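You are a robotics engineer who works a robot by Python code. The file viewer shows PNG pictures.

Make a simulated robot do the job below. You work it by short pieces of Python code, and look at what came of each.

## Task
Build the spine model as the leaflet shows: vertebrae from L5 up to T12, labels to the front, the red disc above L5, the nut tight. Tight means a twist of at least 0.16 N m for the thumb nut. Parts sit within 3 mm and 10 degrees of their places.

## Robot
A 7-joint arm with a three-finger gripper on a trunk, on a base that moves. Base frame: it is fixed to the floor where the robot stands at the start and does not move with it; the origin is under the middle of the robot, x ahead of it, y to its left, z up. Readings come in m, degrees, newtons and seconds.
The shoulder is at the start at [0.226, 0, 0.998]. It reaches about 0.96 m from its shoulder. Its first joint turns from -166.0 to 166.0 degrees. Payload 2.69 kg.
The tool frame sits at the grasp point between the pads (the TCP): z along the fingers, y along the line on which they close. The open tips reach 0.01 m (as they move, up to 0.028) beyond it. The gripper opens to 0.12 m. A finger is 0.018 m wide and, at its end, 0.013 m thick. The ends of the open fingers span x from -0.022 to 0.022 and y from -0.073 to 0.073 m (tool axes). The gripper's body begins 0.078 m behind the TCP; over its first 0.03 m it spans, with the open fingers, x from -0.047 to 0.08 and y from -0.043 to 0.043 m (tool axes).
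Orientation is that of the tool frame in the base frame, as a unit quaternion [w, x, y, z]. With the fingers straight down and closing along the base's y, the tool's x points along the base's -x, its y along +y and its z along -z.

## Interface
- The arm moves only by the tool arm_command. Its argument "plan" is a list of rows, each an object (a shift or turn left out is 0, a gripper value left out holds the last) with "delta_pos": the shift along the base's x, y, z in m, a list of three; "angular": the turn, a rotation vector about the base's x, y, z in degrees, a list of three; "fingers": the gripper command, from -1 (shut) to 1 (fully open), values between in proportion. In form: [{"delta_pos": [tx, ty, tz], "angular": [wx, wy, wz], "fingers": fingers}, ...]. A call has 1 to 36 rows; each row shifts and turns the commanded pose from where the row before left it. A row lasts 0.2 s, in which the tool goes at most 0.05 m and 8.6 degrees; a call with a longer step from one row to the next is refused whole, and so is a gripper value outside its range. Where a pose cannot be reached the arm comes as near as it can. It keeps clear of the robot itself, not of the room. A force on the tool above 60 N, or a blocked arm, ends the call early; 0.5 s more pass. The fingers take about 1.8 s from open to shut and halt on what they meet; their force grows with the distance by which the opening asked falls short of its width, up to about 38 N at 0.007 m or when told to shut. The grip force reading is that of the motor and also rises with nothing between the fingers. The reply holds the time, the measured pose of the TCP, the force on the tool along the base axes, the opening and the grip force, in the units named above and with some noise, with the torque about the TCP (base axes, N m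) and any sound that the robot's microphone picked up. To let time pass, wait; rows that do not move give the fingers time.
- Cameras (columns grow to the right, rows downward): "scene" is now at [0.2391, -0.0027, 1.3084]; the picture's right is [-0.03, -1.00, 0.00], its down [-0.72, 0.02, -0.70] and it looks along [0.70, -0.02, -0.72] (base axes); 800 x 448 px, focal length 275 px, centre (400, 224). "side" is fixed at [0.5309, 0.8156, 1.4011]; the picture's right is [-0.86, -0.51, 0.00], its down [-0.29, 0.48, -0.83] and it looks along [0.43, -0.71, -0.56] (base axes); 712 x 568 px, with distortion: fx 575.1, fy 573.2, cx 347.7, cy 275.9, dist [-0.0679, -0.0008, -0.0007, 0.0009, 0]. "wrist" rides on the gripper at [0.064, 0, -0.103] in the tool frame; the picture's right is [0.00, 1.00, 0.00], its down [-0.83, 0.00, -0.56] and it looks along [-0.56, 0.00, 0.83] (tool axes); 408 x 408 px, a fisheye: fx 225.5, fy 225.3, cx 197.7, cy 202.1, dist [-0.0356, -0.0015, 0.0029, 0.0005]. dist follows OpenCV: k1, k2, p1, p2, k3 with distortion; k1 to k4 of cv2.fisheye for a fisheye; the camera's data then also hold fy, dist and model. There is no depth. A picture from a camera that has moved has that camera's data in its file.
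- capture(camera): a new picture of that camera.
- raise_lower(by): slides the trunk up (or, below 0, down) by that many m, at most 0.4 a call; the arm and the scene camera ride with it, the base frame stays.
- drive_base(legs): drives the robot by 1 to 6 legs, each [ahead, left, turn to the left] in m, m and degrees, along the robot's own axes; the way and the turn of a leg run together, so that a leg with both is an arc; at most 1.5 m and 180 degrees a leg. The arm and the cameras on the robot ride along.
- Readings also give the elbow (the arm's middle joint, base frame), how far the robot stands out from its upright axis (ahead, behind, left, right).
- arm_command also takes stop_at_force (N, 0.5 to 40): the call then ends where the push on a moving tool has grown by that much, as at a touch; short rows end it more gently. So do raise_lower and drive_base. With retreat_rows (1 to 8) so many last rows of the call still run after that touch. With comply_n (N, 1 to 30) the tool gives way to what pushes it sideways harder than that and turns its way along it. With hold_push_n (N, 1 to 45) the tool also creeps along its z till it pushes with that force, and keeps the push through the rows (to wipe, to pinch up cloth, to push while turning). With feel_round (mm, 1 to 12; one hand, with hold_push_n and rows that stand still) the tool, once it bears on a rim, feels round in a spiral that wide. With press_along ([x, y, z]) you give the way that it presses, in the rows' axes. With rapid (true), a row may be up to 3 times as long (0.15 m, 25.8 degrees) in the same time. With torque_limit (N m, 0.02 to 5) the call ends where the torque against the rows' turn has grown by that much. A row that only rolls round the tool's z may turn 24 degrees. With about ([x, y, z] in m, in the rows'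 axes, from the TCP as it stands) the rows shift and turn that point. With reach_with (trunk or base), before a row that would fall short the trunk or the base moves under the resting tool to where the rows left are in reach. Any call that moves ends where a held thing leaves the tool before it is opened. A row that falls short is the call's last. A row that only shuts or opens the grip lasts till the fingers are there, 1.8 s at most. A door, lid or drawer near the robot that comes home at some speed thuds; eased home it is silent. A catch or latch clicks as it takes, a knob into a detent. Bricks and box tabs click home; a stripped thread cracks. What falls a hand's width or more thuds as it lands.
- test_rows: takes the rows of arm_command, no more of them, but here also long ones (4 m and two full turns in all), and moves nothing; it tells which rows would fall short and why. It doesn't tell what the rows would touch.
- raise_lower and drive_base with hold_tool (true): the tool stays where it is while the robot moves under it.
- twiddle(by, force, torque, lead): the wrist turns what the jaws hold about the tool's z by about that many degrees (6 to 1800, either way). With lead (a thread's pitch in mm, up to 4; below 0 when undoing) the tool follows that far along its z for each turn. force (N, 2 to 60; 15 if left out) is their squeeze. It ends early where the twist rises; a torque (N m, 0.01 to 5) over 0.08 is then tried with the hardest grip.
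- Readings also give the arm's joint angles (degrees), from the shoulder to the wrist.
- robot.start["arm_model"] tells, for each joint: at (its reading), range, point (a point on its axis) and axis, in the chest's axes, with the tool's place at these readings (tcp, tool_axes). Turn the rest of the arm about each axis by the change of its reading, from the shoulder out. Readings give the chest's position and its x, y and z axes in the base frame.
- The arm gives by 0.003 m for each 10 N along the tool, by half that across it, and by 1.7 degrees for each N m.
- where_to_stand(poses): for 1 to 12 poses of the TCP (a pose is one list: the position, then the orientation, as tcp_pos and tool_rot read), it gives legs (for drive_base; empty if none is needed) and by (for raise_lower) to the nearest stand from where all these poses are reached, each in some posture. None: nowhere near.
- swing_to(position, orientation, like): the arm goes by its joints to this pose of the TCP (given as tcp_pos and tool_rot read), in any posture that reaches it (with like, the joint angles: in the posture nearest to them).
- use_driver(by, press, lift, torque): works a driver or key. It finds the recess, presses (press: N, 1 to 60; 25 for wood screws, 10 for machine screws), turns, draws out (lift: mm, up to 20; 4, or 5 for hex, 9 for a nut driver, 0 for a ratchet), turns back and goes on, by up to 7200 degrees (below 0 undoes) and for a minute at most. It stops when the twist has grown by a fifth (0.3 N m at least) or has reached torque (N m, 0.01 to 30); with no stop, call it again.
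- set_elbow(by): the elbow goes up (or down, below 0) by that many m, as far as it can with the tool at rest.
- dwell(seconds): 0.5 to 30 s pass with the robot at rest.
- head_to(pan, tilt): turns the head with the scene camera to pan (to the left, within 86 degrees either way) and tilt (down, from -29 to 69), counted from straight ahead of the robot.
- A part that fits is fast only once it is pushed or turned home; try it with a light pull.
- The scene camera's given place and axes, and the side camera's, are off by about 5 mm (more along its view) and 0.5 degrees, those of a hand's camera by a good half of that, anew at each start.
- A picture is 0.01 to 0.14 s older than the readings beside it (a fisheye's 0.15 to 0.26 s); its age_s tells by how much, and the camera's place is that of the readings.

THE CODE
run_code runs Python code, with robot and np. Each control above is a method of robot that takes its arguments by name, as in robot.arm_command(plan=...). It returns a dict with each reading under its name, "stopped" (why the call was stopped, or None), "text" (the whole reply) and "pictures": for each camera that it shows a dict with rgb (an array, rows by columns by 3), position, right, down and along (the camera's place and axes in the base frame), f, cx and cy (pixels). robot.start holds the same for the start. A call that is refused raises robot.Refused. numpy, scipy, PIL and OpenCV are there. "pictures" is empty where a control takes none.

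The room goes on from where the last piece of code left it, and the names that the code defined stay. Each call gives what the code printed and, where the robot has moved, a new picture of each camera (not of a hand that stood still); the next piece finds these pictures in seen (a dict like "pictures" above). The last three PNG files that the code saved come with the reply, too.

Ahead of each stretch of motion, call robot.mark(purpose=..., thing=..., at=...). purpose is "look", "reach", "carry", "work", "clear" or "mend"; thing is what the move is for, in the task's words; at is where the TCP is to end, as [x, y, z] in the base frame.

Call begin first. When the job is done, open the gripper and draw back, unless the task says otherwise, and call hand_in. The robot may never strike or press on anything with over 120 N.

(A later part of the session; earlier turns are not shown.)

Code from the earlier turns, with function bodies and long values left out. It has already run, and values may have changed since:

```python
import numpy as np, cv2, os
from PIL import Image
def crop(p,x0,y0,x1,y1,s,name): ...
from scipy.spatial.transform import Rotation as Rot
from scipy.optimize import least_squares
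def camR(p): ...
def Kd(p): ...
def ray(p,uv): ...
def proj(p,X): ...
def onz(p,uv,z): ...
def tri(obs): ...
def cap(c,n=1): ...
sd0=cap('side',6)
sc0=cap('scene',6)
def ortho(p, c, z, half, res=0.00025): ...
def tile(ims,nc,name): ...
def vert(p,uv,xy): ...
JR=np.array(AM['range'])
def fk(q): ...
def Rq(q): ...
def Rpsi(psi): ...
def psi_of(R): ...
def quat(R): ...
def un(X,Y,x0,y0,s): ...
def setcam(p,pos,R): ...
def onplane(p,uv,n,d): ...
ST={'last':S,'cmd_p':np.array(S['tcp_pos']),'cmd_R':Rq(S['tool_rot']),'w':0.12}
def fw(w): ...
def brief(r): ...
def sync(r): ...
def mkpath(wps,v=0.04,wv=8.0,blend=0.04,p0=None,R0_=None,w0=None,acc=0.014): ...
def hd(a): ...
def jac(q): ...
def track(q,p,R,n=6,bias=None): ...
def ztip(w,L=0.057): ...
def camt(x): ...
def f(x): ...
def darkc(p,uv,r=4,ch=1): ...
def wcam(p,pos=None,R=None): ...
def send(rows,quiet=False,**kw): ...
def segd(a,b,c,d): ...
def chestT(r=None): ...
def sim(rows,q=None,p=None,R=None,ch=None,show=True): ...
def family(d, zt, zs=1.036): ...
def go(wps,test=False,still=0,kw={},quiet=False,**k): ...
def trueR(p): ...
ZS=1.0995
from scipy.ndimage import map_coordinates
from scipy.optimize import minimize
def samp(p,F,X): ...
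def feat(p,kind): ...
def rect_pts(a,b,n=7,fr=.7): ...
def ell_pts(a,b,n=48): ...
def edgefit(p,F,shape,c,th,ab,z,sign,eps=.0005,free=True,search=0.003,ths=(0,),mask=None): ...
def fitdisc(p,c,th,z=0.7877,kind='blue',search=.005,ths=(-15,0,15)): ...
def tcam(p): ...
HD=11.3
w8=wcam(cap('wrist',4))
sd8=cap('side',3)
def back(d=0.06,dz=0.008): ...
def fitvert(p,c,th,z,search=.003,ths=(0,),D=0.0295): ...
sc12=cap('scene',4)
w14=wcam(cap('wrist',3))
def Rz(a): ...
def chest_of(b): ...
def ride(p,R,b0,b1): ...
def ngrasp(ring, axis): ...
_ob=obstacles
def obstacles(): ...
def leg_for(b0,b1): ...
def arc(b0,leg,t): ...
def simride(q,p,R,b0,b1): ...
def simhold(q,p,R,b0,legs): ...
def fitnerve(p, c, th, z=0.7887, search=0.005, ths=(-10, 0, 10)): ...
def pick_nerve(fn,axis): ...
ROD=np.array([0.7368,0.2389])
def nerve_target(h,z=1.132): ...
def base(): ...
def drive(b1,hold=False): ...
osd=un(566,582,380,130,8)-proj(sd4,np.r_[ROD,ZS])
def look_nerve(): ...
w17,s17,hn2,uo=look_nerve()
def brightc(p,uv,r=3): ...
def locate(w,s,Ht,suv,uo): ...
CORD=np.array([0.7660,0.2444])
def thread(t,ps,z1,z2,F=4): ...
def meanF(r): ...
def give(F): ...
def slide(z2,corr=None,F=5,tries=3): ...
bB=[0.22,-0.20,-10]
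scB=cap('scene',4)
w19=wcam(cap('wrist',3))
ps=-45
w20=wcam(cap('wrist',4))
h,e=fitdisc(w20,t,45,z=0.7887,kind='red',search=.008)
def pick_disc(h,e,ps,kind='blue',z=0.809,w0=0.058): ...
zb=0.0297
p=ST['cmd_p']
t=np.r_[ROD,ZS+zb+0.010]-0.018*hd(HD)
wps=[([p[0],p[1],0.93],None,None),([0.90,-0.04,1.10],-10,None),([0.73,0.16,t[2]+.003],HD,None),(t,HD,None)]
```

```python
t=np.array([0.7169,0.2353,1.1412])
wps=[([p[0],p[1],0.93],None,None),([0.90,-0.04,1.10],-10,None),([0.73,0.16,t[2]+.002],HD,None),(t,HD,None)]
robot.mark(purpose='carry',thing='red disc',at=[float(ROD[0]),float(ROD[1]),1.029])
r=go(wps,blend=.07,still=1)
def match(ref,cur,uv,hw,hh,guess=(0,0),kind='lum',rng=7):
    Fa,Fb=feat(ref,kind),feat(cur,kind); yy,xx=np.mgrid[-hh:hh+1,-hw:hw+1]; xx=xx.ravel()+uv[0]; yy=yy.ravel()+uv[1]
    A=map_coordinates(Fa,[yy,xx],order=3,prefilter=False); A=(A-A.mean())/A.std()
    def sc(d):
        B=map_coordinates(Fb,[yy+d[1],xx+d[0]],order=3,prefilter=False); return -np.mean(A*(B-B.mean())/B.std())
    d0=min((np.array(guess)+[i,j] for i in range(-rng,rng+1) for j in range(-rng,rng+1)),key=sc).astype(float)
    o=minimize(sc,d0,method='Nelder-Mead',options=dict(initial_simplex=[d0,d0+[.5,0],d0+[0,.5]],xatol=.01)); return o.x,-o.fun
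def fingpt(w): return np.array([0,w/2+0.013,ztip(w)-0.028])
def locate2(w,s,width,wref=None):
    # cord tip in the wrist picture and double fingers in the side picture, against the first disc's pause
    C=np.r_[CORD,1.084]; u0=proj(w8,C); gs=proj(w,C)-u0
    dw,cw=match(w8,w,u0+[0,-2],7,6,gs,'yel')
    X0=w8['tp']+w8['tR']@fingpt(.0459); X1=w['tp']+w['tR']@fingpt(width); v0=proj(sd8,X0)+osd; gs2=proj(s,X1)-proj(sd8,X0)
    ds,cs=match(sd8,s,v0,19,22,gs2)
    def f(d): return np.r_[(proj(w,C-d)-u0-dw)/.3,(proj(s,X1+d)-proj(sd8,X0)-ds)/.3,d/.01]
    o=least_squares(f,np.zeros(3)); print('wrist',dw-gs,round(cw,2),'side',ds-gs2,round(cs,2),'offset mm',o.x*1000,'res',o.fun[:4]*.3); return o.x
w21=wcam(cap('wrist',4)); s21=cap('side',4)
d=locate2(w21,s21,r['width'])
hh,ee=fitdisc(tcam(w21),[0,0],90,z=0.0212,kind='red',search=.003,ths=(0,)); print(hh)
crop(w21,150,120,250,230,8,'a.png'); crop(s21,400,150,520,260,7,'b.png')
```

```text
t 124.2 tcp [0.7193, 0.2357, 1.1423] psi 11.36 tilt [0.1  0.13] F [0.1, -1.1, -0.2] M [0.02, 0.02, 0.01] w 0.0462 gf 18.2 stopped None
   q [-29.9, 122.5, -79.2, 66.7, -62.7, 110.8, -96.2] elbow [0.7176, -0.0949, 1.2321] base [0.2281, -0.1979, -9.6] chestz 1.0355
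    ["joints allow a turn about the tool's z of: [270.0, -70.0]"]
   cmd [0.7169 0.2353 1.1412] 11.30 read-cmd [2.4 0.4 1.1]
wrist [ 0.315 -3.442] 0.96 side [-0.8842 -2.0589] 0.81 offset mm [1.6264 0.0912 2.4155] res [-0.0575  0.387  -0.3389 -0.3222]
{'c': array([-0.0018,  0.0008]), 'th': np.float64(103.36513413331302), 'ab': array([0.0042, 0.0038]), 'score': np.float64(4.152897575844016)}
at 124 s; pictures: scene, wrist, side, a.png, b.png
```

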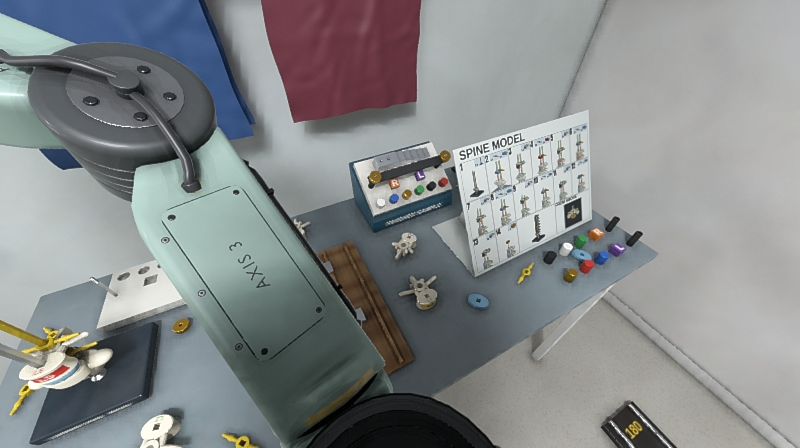

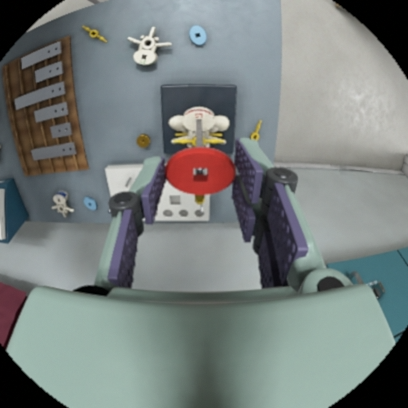

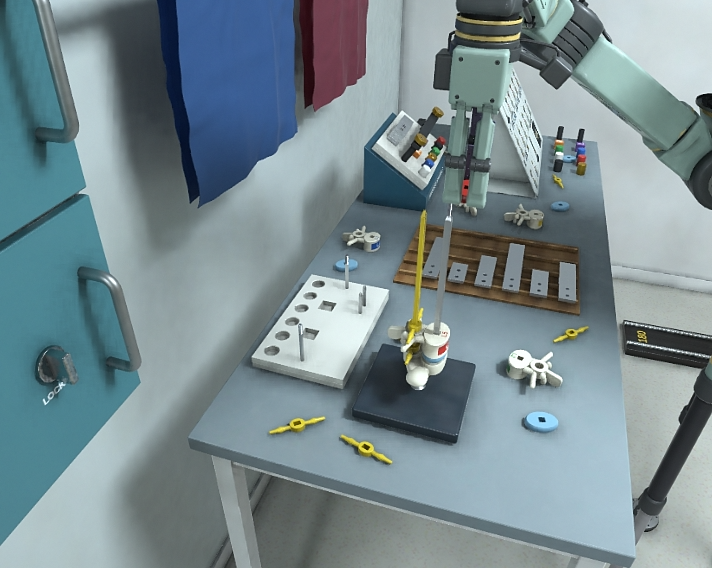

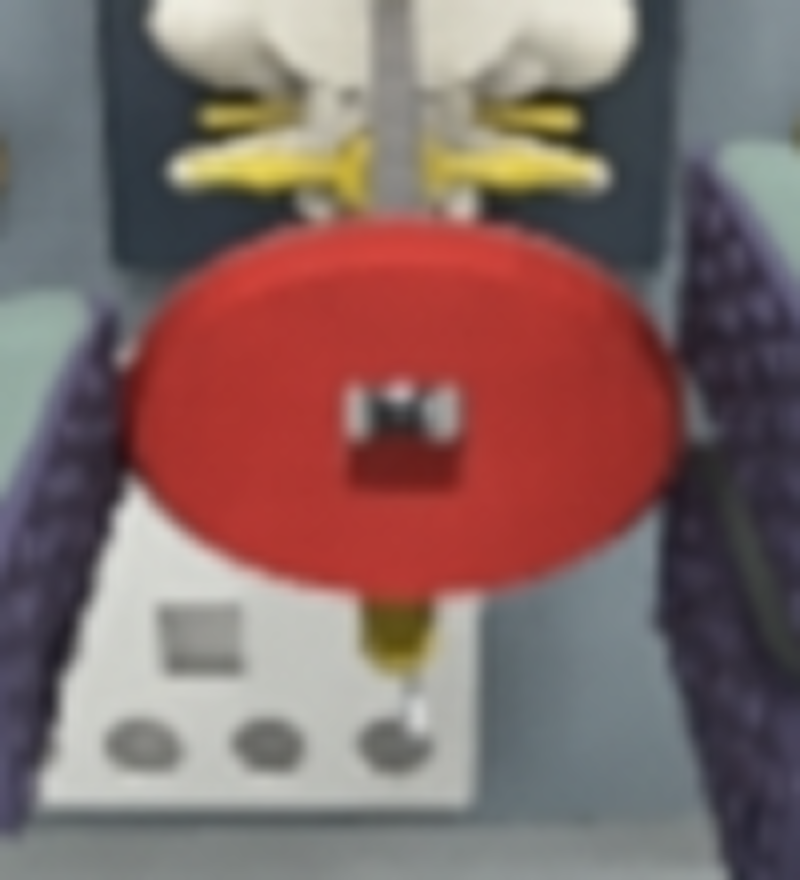

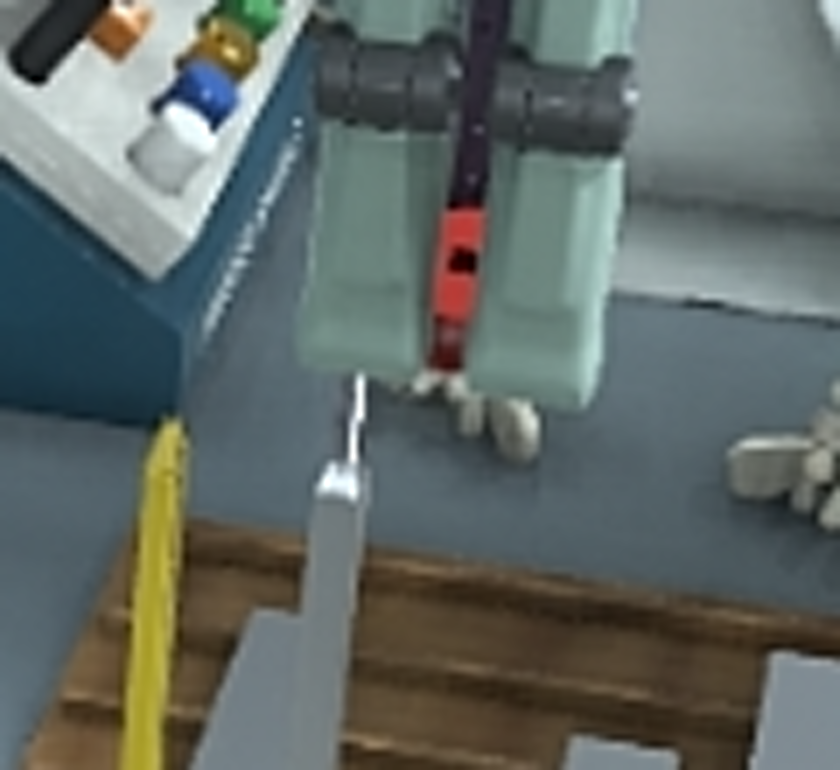

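```python
ST['cmd_p']=ST['cmd_p']+d
def rod_target(hole,yaw=0):
    ps=HD+yaw; return np.r_[ROD,0]-Rpsi(ps)@np.r_[hole,0],ps
t,ps=rod_target([-0.001,0.0003],0.4); zA=ZS+zb
r=thread(t,ps,zA+.006,zA-.034,F=4)
ok=slide(1.029) if not r['stopped'] else False
print(ok)
s=cap('side',2); crop(s,380,180,480,380,5,'a.png')
```

```text
t 127.4 tcp [0.7347, 0.2392, 1.0945] psi 11.93 tilt [0. 0.] F [0.1, -0.1, 0.2] M [0.0, 0.03, -0.01] w 0.0462 gf 18.6 stopped None
   q [-27.6, 118.4, -80.7, 71.3, -65.1, 106.6, -96.5] elbow [0.7339, -0.1038, 1.2125] base [0.2281, -0.1979, -9.6] chestz 1.0355
    ['mean force: [-0.01, 0.01, -0.58]', "joints allow a turn about the tool's z of: [270.0, -70.0]"]
   cmd [0.7359 0.2384 1.0952] 11.70 read-cmd [-1.2  0.8 -0.7]
corr [0. 0. 0.]
t 130.9 tcp [0.7359, 0.2384, 1.0286] psi 11.93 tilt [0. 0.] F [0.5, -0.6, 0.0] M [-0.02, -0.04, -0.02] w 0.0462 gf 18.3 stopped None
   q [-24.8, 113.6, -82.8, 79.8, -67.8, 100.5, -93.3] elbow [0.7543, -0.1141, 1.1827] base [0.2281, -0.1979, -9.6] chestz 1.0355
    ['mean force: [0.12, 0.12, 0.18]', "joints allow a turn about the tool's z of: [270.0, -80.0]"]
   cmd [0.7359 0.2384 1.029 ] 11.70 read-cmd [ 0.  -0.  -0.4]
True
at 131 s; pictures: scene, wrist, side, a.png
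```

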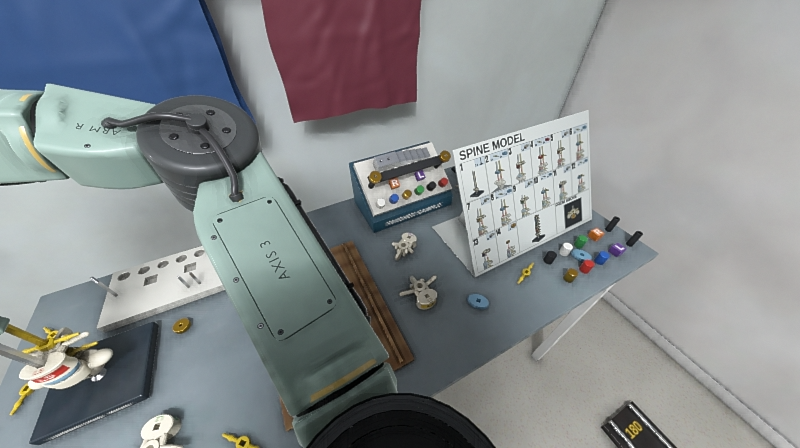

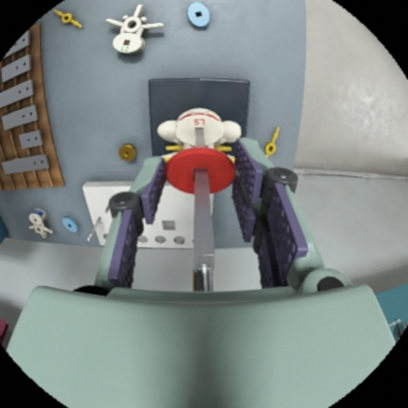

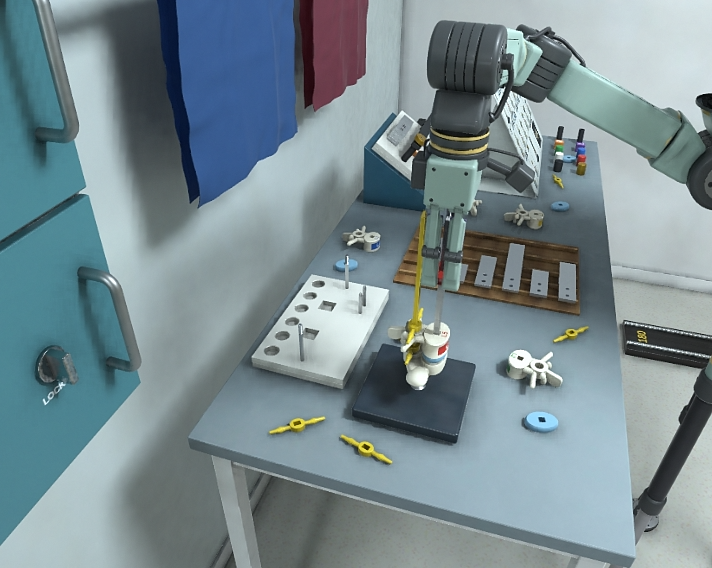

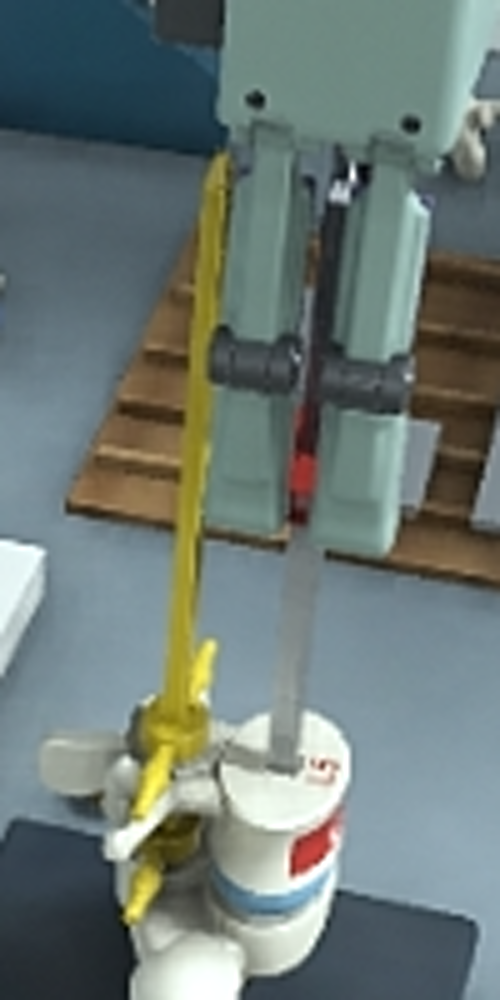

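```python
robot.mark(purpose='clear',thing='red disc',at=[0.67,0.226,1.04])
r=send([{'fingers':fw(0.058)},{'delta_pos':[0,0,0]},{'delta_pos':[0,0,0]}])
s=cap('side',3); crop(s,385,280,475,390,6,'a.png')
def gain(im,g=2.2): return np.clip(im.astype(float)*g,0,255).astype(np.uint8)
tile([gain(ortho(p,[1.16,-.66],0.806,0.12,0.0004)) for p in (sc0,sc12)],2,'b.png')
crop(gain(sc0['rgb']),545,105,600,165,14,'c.png')
```

```text
t 132.1 tcp [0.7358, 0.2384, 1.0286] psi 11.93 tilt [0. 0.] F [1.1, 0.7, 0.0] M [-0.01, 0.01, 0.02] w 0.0582 gf 0.1 stopped None
   q [-24.8, 113.6, -82.8, 79.8, -67.8, 100.5, -93.3] elbow [0.7543, -0.1141, 1.1827] base [0.2281, -0.1979, -9.6] chestz 1.0355
    ['mean force: [0.12, -0.18, -0.28]', "joints allow a turn about the tool's z of: [270.0, -80.0]"]
   cmd [0.7359 0.2384 1.029 ] 11.70 read-cmd [-0.1 -0.  -0.4]
at 132 s; pictures: scene, wrist, side, a.png, b.png, c.png
```

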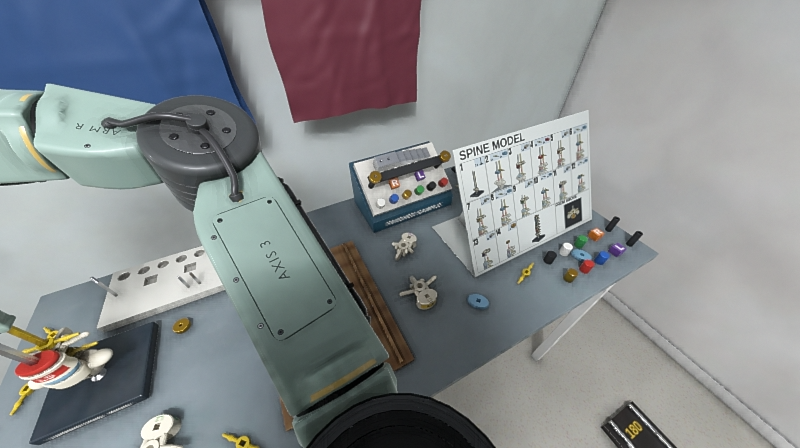

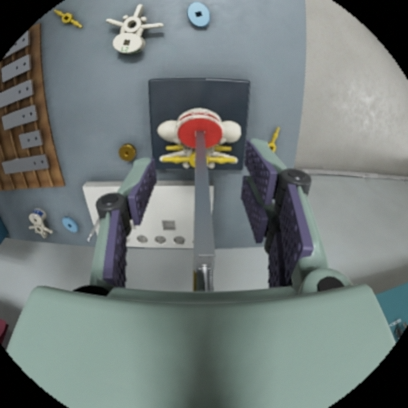

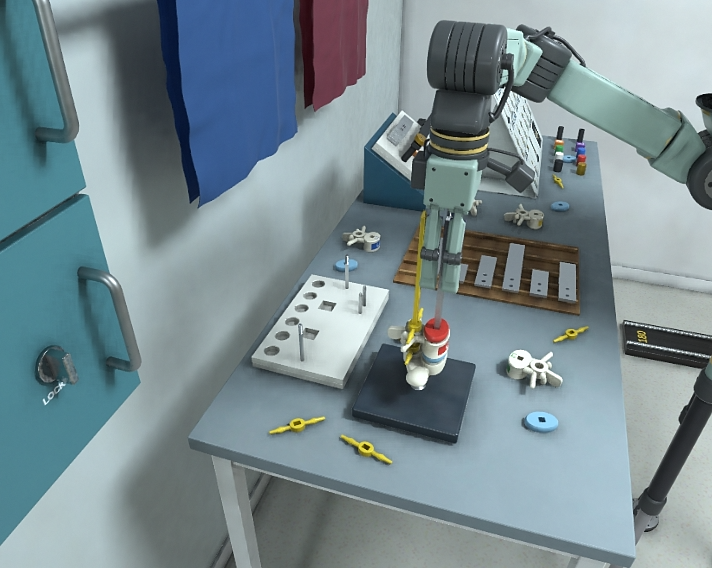

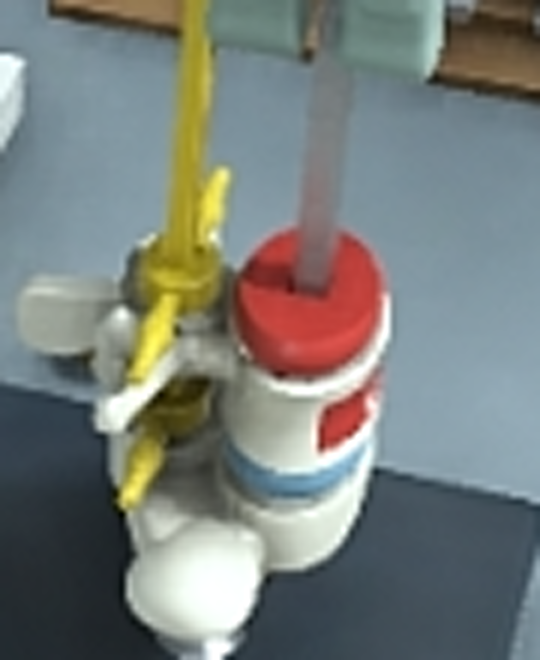

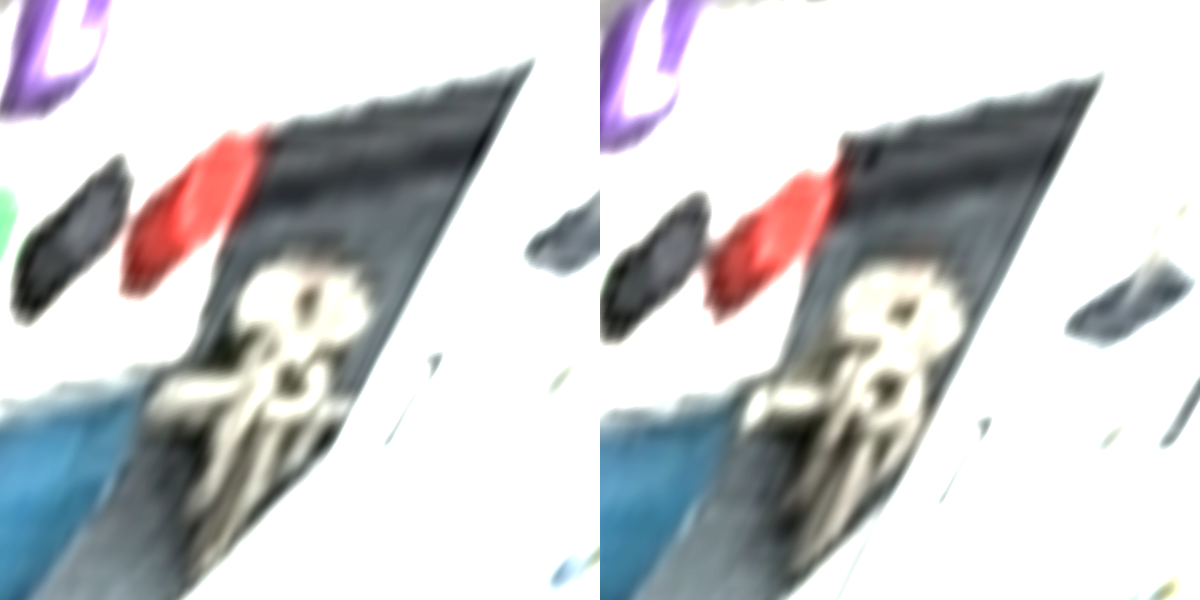

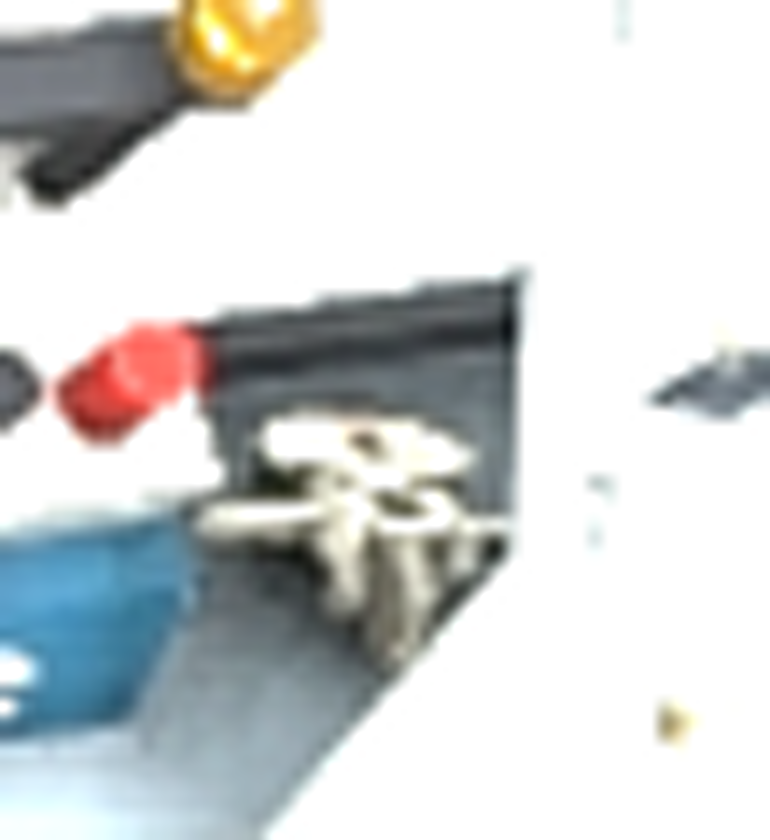

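```python
scB=cap('scene',3)
for uv in [(601,421),(631,401),(612,446),(672,446)]: print(uv,onz(scB,uv,0),onz(scB,uv,0.03))
for uv in [(662,403),(700,388),(690,446),(752,446)]: print(uv,onz(sc0,uv,0))
print('wall',onz(scB,(620,305),0),onz(scB,(795,435),0))
for k,(a,b,c) in {'TL':((585.5,89),(453,150),(490.5,76)),'TR':((717,73.5),(588,110.3),(504.5,46))}.items(): print(k,tri([(sc0,a),(scB,b)]),tri([(sc0,a),(scB,b),(sd0,c)]))
crop(w17,0,230,130,330,8,'a.png'); crop(scB,560,280,800,448,4,'b.png');crop(sd0,470,40,530,120,10,'c.png')
```

```text
(601, 421) [ 0.4728 -1.0849  0.    ] [ 0.4725 -1.0662  0.03  ]
(631, 401) [ 0.4993 -1.2597  0.    ] [ 0.4984 -1.237   0.03  ]
(612, 446) [ 0.396  -1.0664  0.    ] [ 0.3975 -1.048   0.03  ]
(672, 446) [ 0.3383 -1.2891  0.    ] [ 0.341  -1.2658  0.03  ]
(662, 403) [ 0.4618 -1.0754  0.    ]
(700, 388) [ 0.5093 -1.2724  0.    ]
(690, 446) [ 0.3249 -1.0844  0.    ]
(752, 446) [ 0.3175 -1.3148  0.    ]
wall [ 0.8763 -1.5685  0.    ] [ 0.2439 -1.7873  0.    ]
TL (array([ 0.9192, -0.4728,  1.0593]), [array([0.3, 0.3]), array([-0.4, -0.3])]) (array([ 0.9253, -0.476 ,  1.0589]), [array([ 0.3, -0.5]), array([-0.1, -1.8]), array([0.6, 2. ])])
TR (array([ 1.0057, -0.8685,  1.0638]), [array([0.2, 0. ]), array([-0.2, -0. ])]) (array([ 1.0255, -0.8913,  1.0518]), [array([-1.4,  2.3]), array([-0.5,  0.6]), array([ 0. , -2.6])])
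at 132 s; pictures: a.png, b.png, c.png
```

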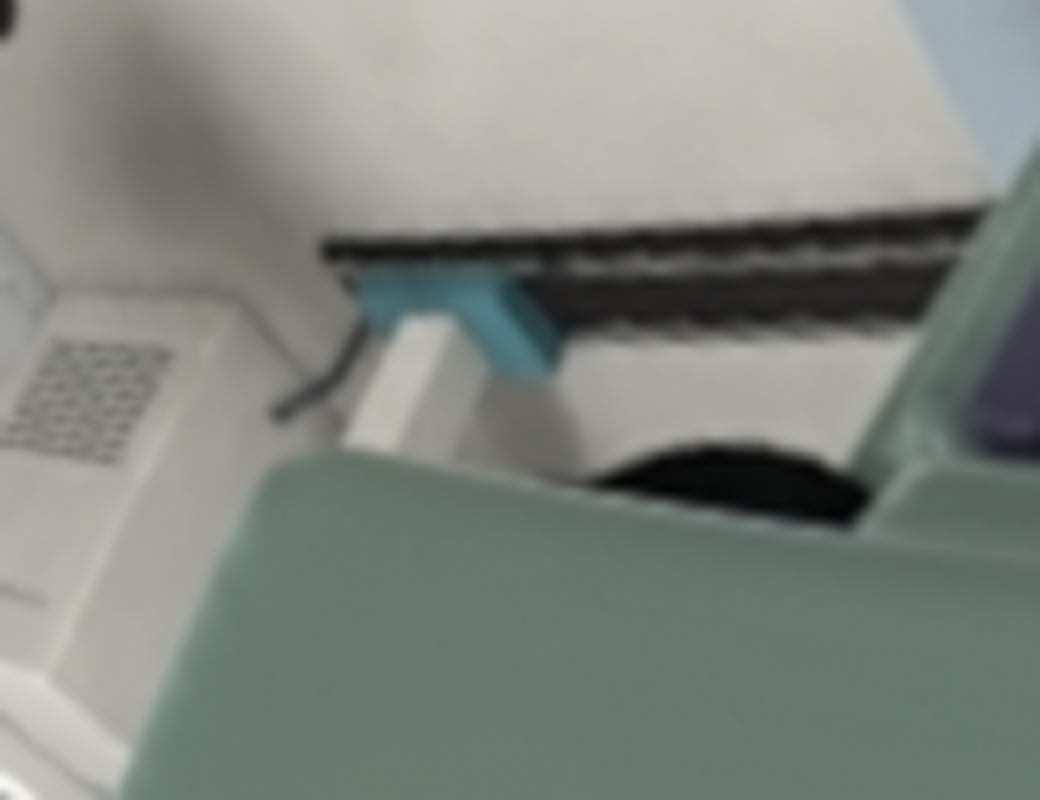

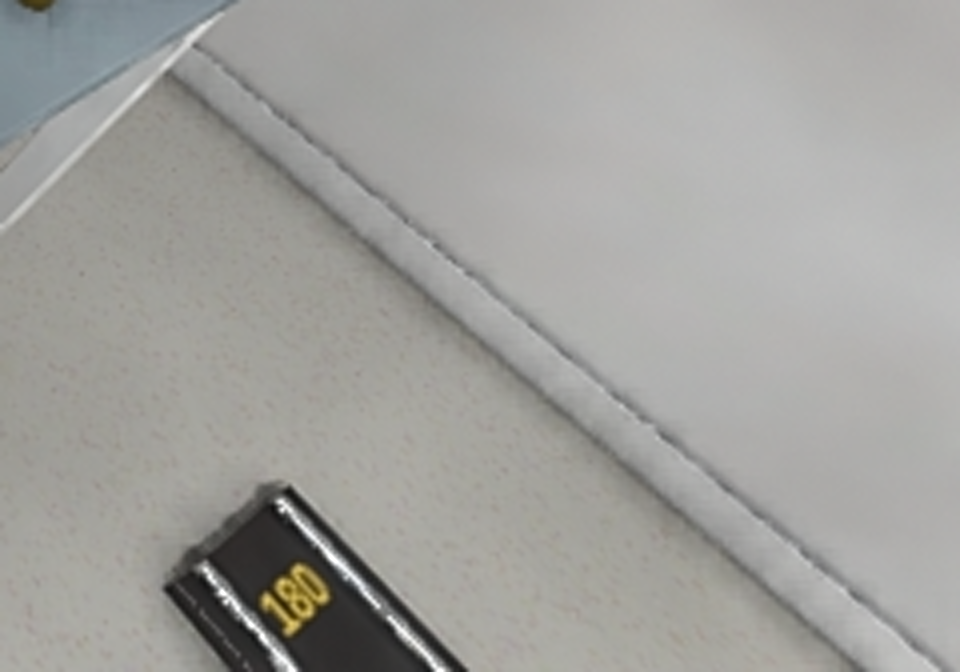

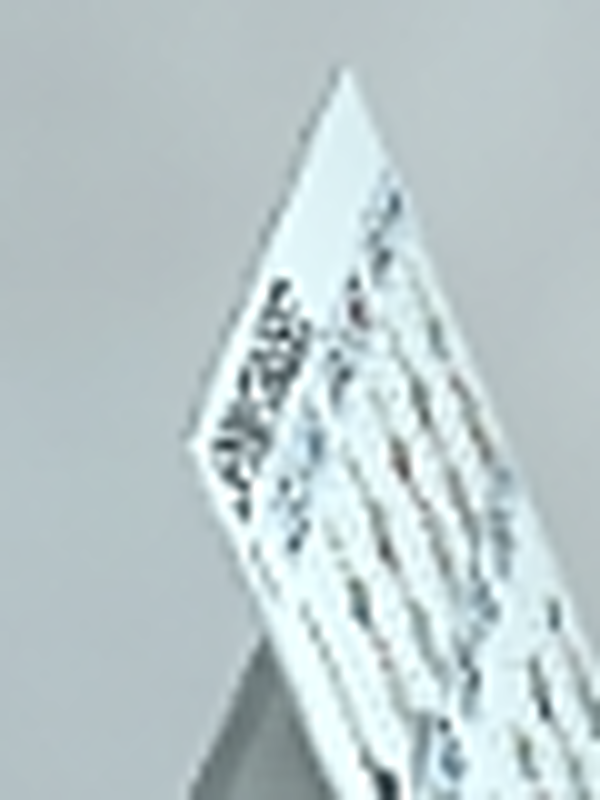

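```python
def obstacles():
    o=_ob()
    o['rod']=[(np.r_[ROD,.8],np.r_[ROD,1.10],.005),(np.r_[CORD,.8],np.r_[CORD,1.09],.005)]
    TL,TR,BL,BR=np.array([[.920,-.472,1.058],[1.012,-.875,1.058],[.783,-.512,.78],[.875,-.918,.78]])
    o['leaf']=[(TL+(BL-TL)*t,TR+(BR-TR)*t,.001) for t in np.linspace(0,1,9)]+[(TL,BL,.001)]
    o['panel']+=[(np.array([1.045,-.55,.83]),np.array([1.19,-.52,.925]),.01)]
    o['cloth']=[(np.array([1.11,.29,zz]),np.array([1.267,-.51,zz]),.02) for zz in (1.03,1.1,1.17,1.24)]
    c0=np.array([.935,.556]);u=hd(102)[:2];v=hd(12)[:2]
    o['cab']=[(np.r_[c0,zz],np.r_[c0+.6*u,zz],.0) for zz in (.99,1.07,1.15,1.23,1.31,1.39)]+[(np.r_[c0,zz],np.r_[c0+.2*v,zz],.0) for zz in (.99,1.07,1.15,1.23,1.31,1.39)]+[(np.array([.885,.595,1.04]),np.array([.885,.595,1.45]),.012)]
    return o
def clear(q,ch,best,i,O):
    c,Rc=ch; p,R,pts=fk(q); p=Rc@p+c;R=Rc@R;pts=pts@Rc.T+c
    links={'upper':(pts[1],pts[2]+(pts[2]-pts[1])*2.2,.05),'elbow':(pts[3],pts[4],.058),'fore':(pts[4],pts[5],.042),'wrist':(pts[5],p-R[:,2]*.13,.048),'palm':(p-R[:,2]*.11,p-R[:,2]*.1,.052),'fing':(p-R[:,2]*.06,p,.048),'cam':(p+R@[.03,0,-.125],p+R@[.07,0,-.11],.02)}
    for ln,(a,b,ra) in links.items():
        for on,ss in O.items():
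            d=min(segd(a,b,s[0],s[1])-ra-s[2] for s in ss)
            if d<best.get((ln,on),(9,))[0]: best[(ln,on)]=(round(float(d),3),i)
    return p,R,pts
def sim(rows,q=None,p=None,R=None,ch=None,show=True,lim_=.07):
    q=np.array(ST['last']['joint angles'],float) if q is None else np.array(q,float)
    p=ST['cmd_p'].copy() if p is None else np.array(p); R=ST['cmd_R'].copy() if R is None else R
    ch=chestT() if ch is None else ch; c,Rc=ch; O=obstacles(); best={}; lim=999
    for i,w in enumerate(rows):
        for k in range(2):
            p=p+np.array(w.get('delta_pos',[0,0,0]))/2;R=Rot.from_rotvec(np.array(w.get('angular',[0,0,0]))/2,degrees=True).as_matrix()@R
            q=track(q,Rc.T@(p-c),Rc.T@R,2)
            over=np.clip(q,JR[:,0],JR[:,1])-q
            if np.abs(over).max()>0:
                j=np.abs(over).argmax(); n=np.linalg.svd(jac(q))[2][-1]
                if abs(n[j])>.1: q=track(q+n*over[j]/n[j],Rc.T@(p-c),Rc.T@R,2)
        lim=min(lim,(q-JR[:,0]).min(),(JR[:,1]-q).min())
        pts=clear(q,ch,best,i,O)[2]
    if show: print('sim: q',np.round(q),'elbow',pts[3],'lim',round(lim),{'-'.join(k):v for k,v in best.items() if v[0]<lim_})
    return q,p,R
def raise_elbow(q,ch,p,R,q2max=122):
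    c,Rc=ch; q=np.array(q,float)
    for i in range(200):
        n=np.linalg.svd(jac(q))[2][-1]; z0=fk(q)[2][3][2]; dz=fk(q+n*.5)[2][3][2]-z0
        q2=track(q+np.sign(dz)*n*1.5,Rc.T@(p-c),Rc.T@R,2)
        if q2[1]>q2max or fk(q2)[2][3][2]<z0+2e-4: break
        q=q2
    return q
def simswing(qa,qb,ch):
    O=obstacles(); best={}; path=[]
    for i,t in enumerate(np.linspace(0,1,11)):
        p,R,pts=clear(qa+(qb-qa)*t,ch,best,i,O); path.append(np.r_[p,np.degrees(np.arccos(-R[2,2]))])
    print('swing',{'-'.join(k):v for k,v in best.items() if v[0]<.07}); print(np.round(path,3)[[2,5,8]])
wps=[(back(.075,.012),HD,0.06),(back(.09,.05),HD,0.06)]
q1,p1,R1=sim(mkpath(wps))
bC=[0.336,-0.68,-10]
p2,R2=simride(q1,p1,R1,base(),bC)
L4=np.array([1.150,-0.652,0]); ch=chest_of(bC)
wps2=[([0.90,-0.36,1.125],0,None),(L4+[0,0,1.125],-14,0.066),(L4+[0,0,1.0],-14,None)]
q3,p3,R3=sim(mkpath(wps2,p0=p2,R0_=R2,blend=.04),q=q1,p=p2,R=R2,ch=ch)
q4,p4,R4=sim(mkpath([(L4+[0,0,.885],-14,None)],p0=p3,R0_=R3),q=q3,p=p3,R=R3,ch=ch)
q5=raise_elbow(q4,ch,p4,R4); print(q5); simswing(q3,q5,ch)
sim(mkpath([(L4+[0,0,.82],-14,None)],p0=p4,R0_=R4),q=q5,p=p4,R=R4,ch=ch);
```

```text
sim: q [-25. 119. -77.  87. -61. 103. -81.] elbow [ 0.7371 -0.1164  1.2187] lim 5 {'wrist-rod': (0.009, 0), 'palm-rod': (-0.023, 0), 'fing-rod': (-0.039, 0), 'cam-rod': (0.046, 0)}
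leg [ 0.188 -0.457 -0.4  ]
ride {('wrist', 'rod'): 0.066, ('fing', 'rod'): 0.041, 'corner': 0.316} end tcp [ 0.7584 -0.2643  1.079 ]
sim: q [  20.  105.  -79.   71.  -79.  105. -123.] elbow [ 0.8748 -0.8644  1.1354] lim 0 {'elbow-leaf': (0.055, 18), 'fing-leaf': (0.039, 7)}
sim: q [  23.   96.  -85.   79.  -85.   96. -120.] elbow [ 0.8771 -0.8856  1.0778] lim 11 {'elbow-leaf': (-0.019, 4), 'fore-leaf': (-0.005, 4), 'fing-panel': (0.063, 4)}
[  17.4273  121.6632 -119.4976   78.8181  -51.1697   71.9856 -129.5512]
code63:47: RuntimeWarning: invalid value encountered in arccos
  p,R,pts=clear(qa+(qb-qa)*t,ch,best,i,O); path.append(np.r_[p,np.degrees(np.arccos(-R[2,2]))])
swing {'elbow-leaf': (0.055, 0), 'fing-panel': (0.045, 6)}
[[ 1.149 -0.636  0.976  0.377]
 [ 1.148 -0.627  0.939  0.727]
 [ 1.148 -0.636  0.904  0.638]]
sim: q [  16.  117. -123.   80.  -55.   66. -128.] elbow [ 0.8674 -0.8388  1.1821] lim 3 {'elbow-leaf': (0.039, 3), 'fore-leaf': (0.036, 3), 'palm-panel': (0.063, 3), 'fing-panel': (0.063, 0)}
at 132 s; pictures: none, as the robot has not moved
```

```python
r=go(wps)
robot.mark(purpose='reach',thing='vertebra L4',at=[1.15,-0.652,0.82])
r=drive(bC)
wps2=[([0.90,-0.38,1.13],0,None),(L4+[0,0,1.13],-14,0.066),(L4+[0,0,1.02],-14,None)]
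go(wps2,test=True,blend=.04)
```

```text
t 133.7 tcp [0.6479, 0.2205, 1.0789] psi 11.36 tilt [0.11 0.01] F [0.2, 1.2, 0.4] M [0.02, 0.01, 0.02] w 0.0598 gf 0.0 stopped None
   q [-26.1, 117.0, -75.1, 87.6, -62.9, 104.4, -80.3] elbow [0.7431, -0.1143, 1.2084] base [0.2282, -0.1979, -9.6] chestz 1.0377
    ["joints allow a turn about the tool's z of: [250.0, -90.0]"]
   cmd [0.6476 0.2208 1.079 ] 11.30 read-cmd [ 0.3 -0.3 -0.1]
t 138.0 tcp [0.7557, -0.2614, 1.0782] psi 11.02 tilt [0. 0.] F [-0.1, -0.1, -0.6] M [0.01, -0.01, -0.01] w 0.0598 gf 0.1 stopped None
   q [-26.0, 117.0, -75.1, 87.7, -62.9, 104.4, -80.3] elbow [0.8487, -0.5947, 1.211] base [0.3323, -0.6753, -9.8] chestz 1.0374
   cmd [ 0.7532 -0.2581  1.079 ] 11.10 read-cmd [ 2.5 -3.3 -0.8]
19 every row is in reach
sim: q [  20.  107.  -79.   68.  -78.  106. -125.] elbow [ 0.8687 -0.853   1.1489] lim 0 {'fing-leaf': (0.037, 7)}
at 138 s; pictures: scene, wrist, side
```

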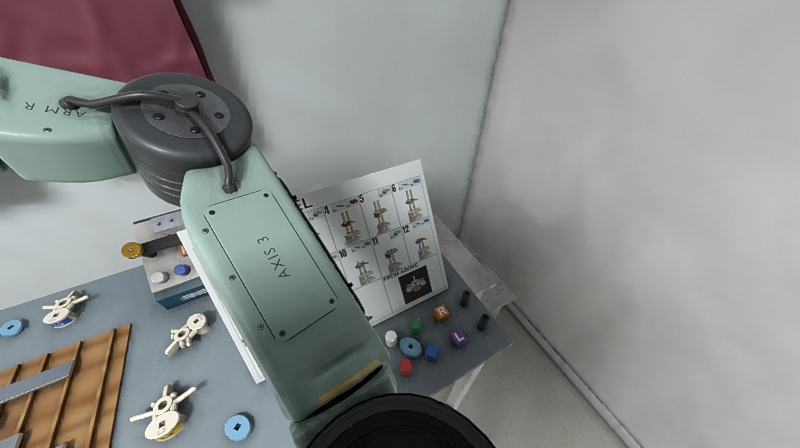

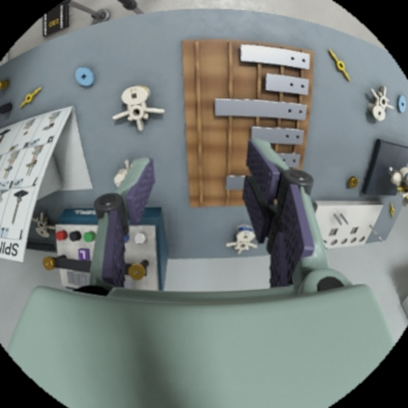

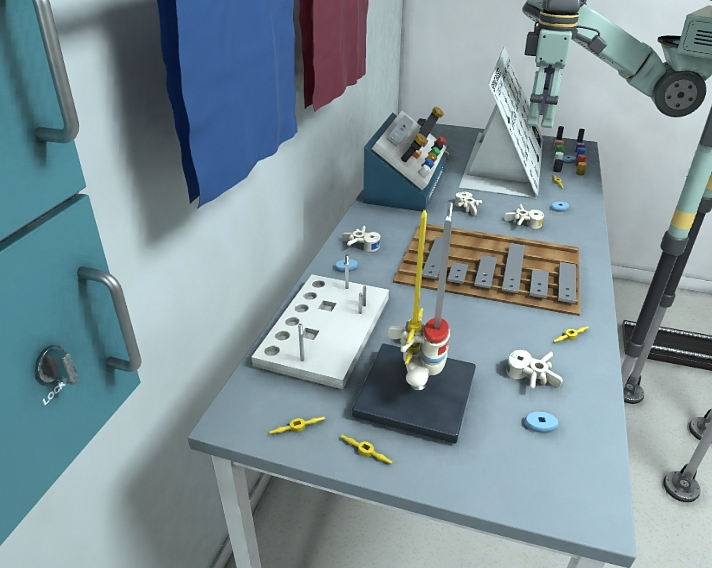

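```python
ST['cmd_p'][:2]=np.array(r['tcp_pos'])[:2]
scC=cap('scene',3); w22=wcam(cap('wrist',3))
r=go(wps2,blend=.04,still=1)
w23=wcam(cap('wrist',4)); scC2=cap('scene',3)
Image.fromarray(gain(ortho(w23,[1.15,-.652],0.8057,0.15,0.0003),1.4)).save('a.png')
crop(scC2,150,130,520,448,3,'b.png')
```

```text
t 142.5 tcp [1.1489, -0.6525, 1.0215] psi -14.14 tilt [ 0.33 -0.16] F [-0.4, -1.0, -0.5] M [-0.01, 0.0, 0.04] w 0.0652 gf 0.0 stopped None
   q [19.5, 106.8, -78.7, 67.6, -78.6, 106.4, -124.4] elbow [0.8678, -0.8552, 1.1472] base [0.3324, -0.6754, -9.8] chestz 1.0373
    ["joints allow a turn about the tool's z of: [300.0, -40.0]"]
   cmd [ 1.15  -0.652  1.02 ] -14.00 read-cmd [-1.1 -0.5  1.5]
at 143 s; pictures: scene, wrist, side, a.png, b.png
```

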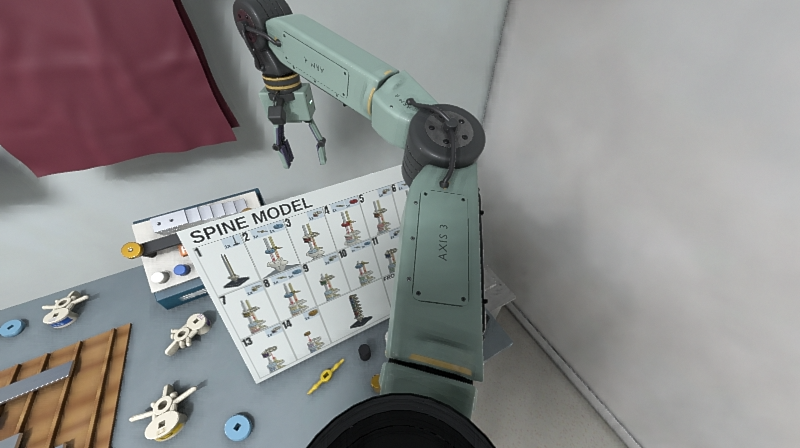

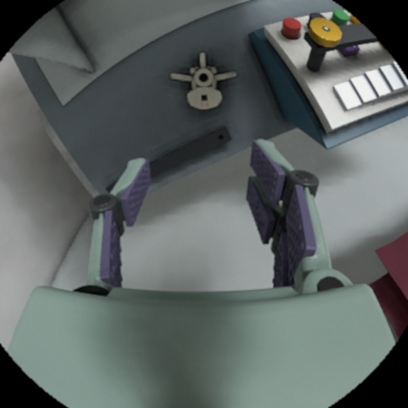

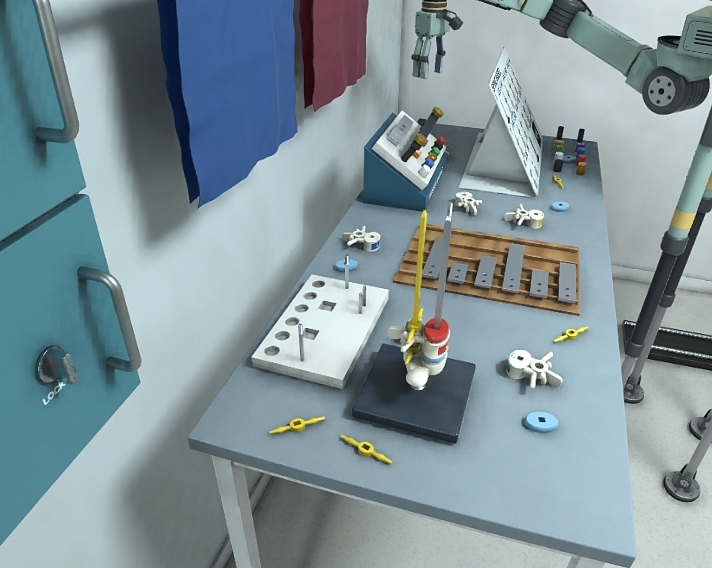

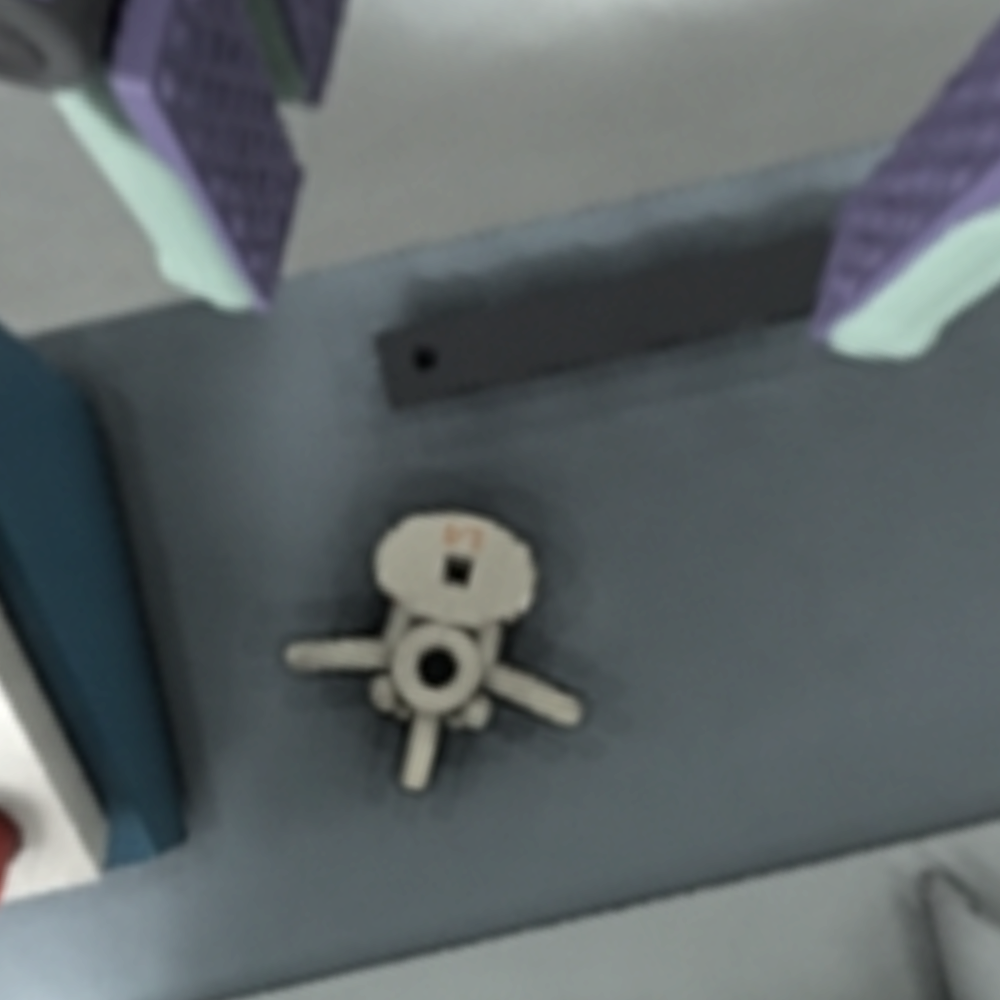

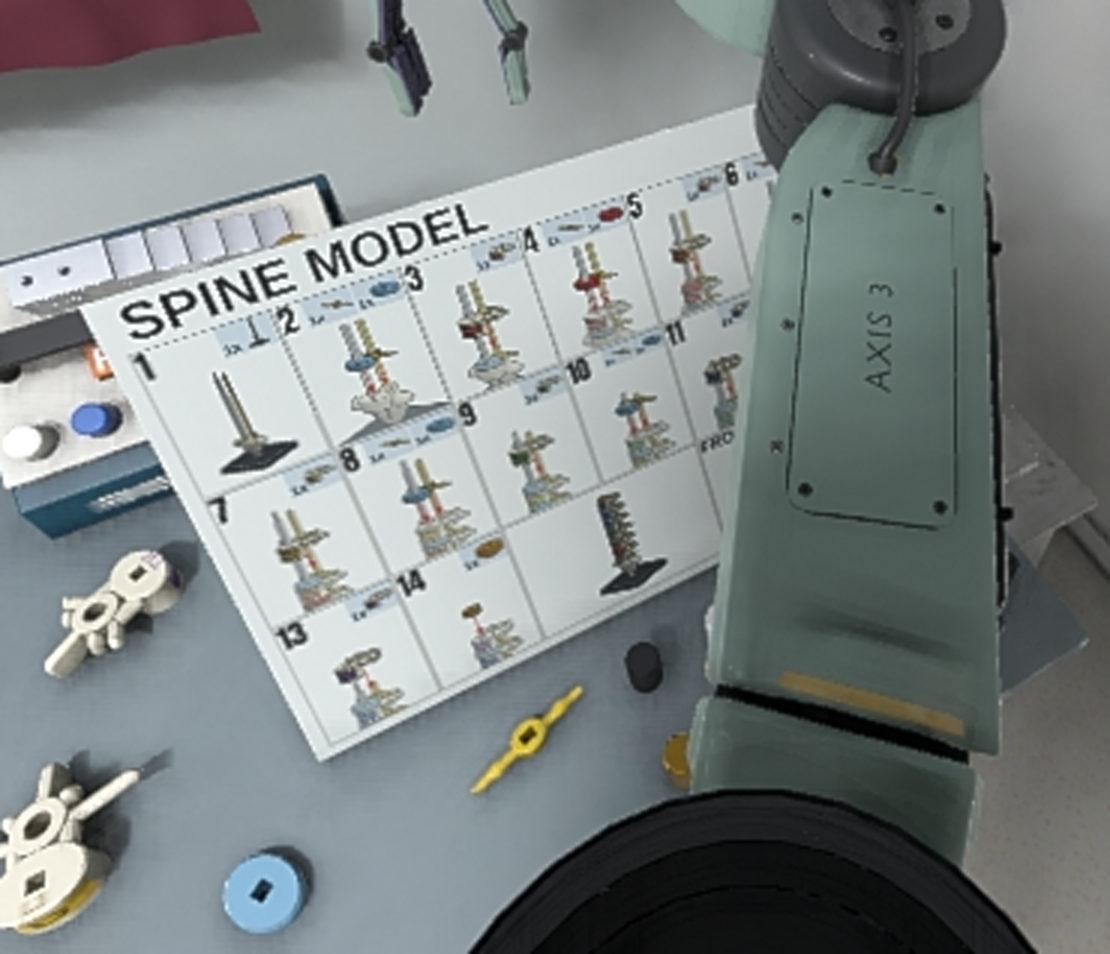

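```python
fv=fitvert(w23,[1.129,-.6395],167,0.8057); print(fv)
kp=[([.6542,.3547,.7887],(245.5,254.5)),([.529,.285,.7887],darkc(sc0,(256.5,301),4)),([.5815,.2055,.7887],darkc(sc0,(301,278.5),4)),([1.040,-.212,.7887],(455.7,157.2)),([.9685,.3826,.7887],(271.5,175)),([*fv['c'],.8057],un(367,445,545,105,14)),([*fv['o'],.8057],un(400,510,545,105,14))]
def scfix(p,x): R=camR(p); return setcam(p,p['position']+R@x[:3],R@Rot.from_rotvec(x[3:]).as_matrix())
o=least_squares(lambda x:np.r_[np.concatenate([(proj(scfix(sc0,x),X)-uv)/.5 for X,uv in kp]),x[:3]/.006,x[3:]/.009],np.zeros(6)); SX=o.x; print(SX[:3],np.degrees(SX[3:]),o.fun[:14]*.5)
TL,e=tri([(scfix(sc0,SX),(585.3,88.8)),(scfix(scB,SX),(452.6,149.6)),(scfix(scC2,SX),un(80,303,150,130,3)),(w22,(23.5,261.5))]); print(TL,e)
TR,e=tri([(scfix(sc0,SX),(717,73.3)),(scfix(scB,SX),(587.8,110)),(scfix(scC,SX),(421,159.5))]); print(TR,e)
crop(scC,380,140,530,400,4,'a.png'); crop(w22,0,90,110,280,5,'b.png')
```

```text
{'c': array([ 1.1287, -0.6394]), 'o': array([ 1.0996, -0.6332]), 'th': np.float64(168.03288154307262), 'ths': np.float64(169.90017827126803), 'D': np.float64(0.029706703577652864), 'ab': array([0.0037, 0.0037]), 'r': array([0.0062, 0.0058]), 'sc': (np.float64(3.5334542208445803), np.float64(3.8276005092718037))}
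[0.0034 0.0002 0.006 ] [-0.3542 -0.4679  0.3848] [-0.8415 -0.4834  0.671   0.1423  0.2152  0.0102 -0.4223  0.3745  0.0821  0.0645  0.2295  0.22   -0.0355 -0.2179]
[ 0.9283 -0.4733  1.0456] [array([-0.7, -0.3]), array([-1.5,  0.7]), array([1.5, 1.3]), array([-2.7,  0.8])]
[ 1.0278 -0.8895  1.0404] [array([ 0.4, -0.2]), array([-0.4,  0.2]), array([0.1, 0. ])]
at 143 s; pictures: a.png, b.png
```

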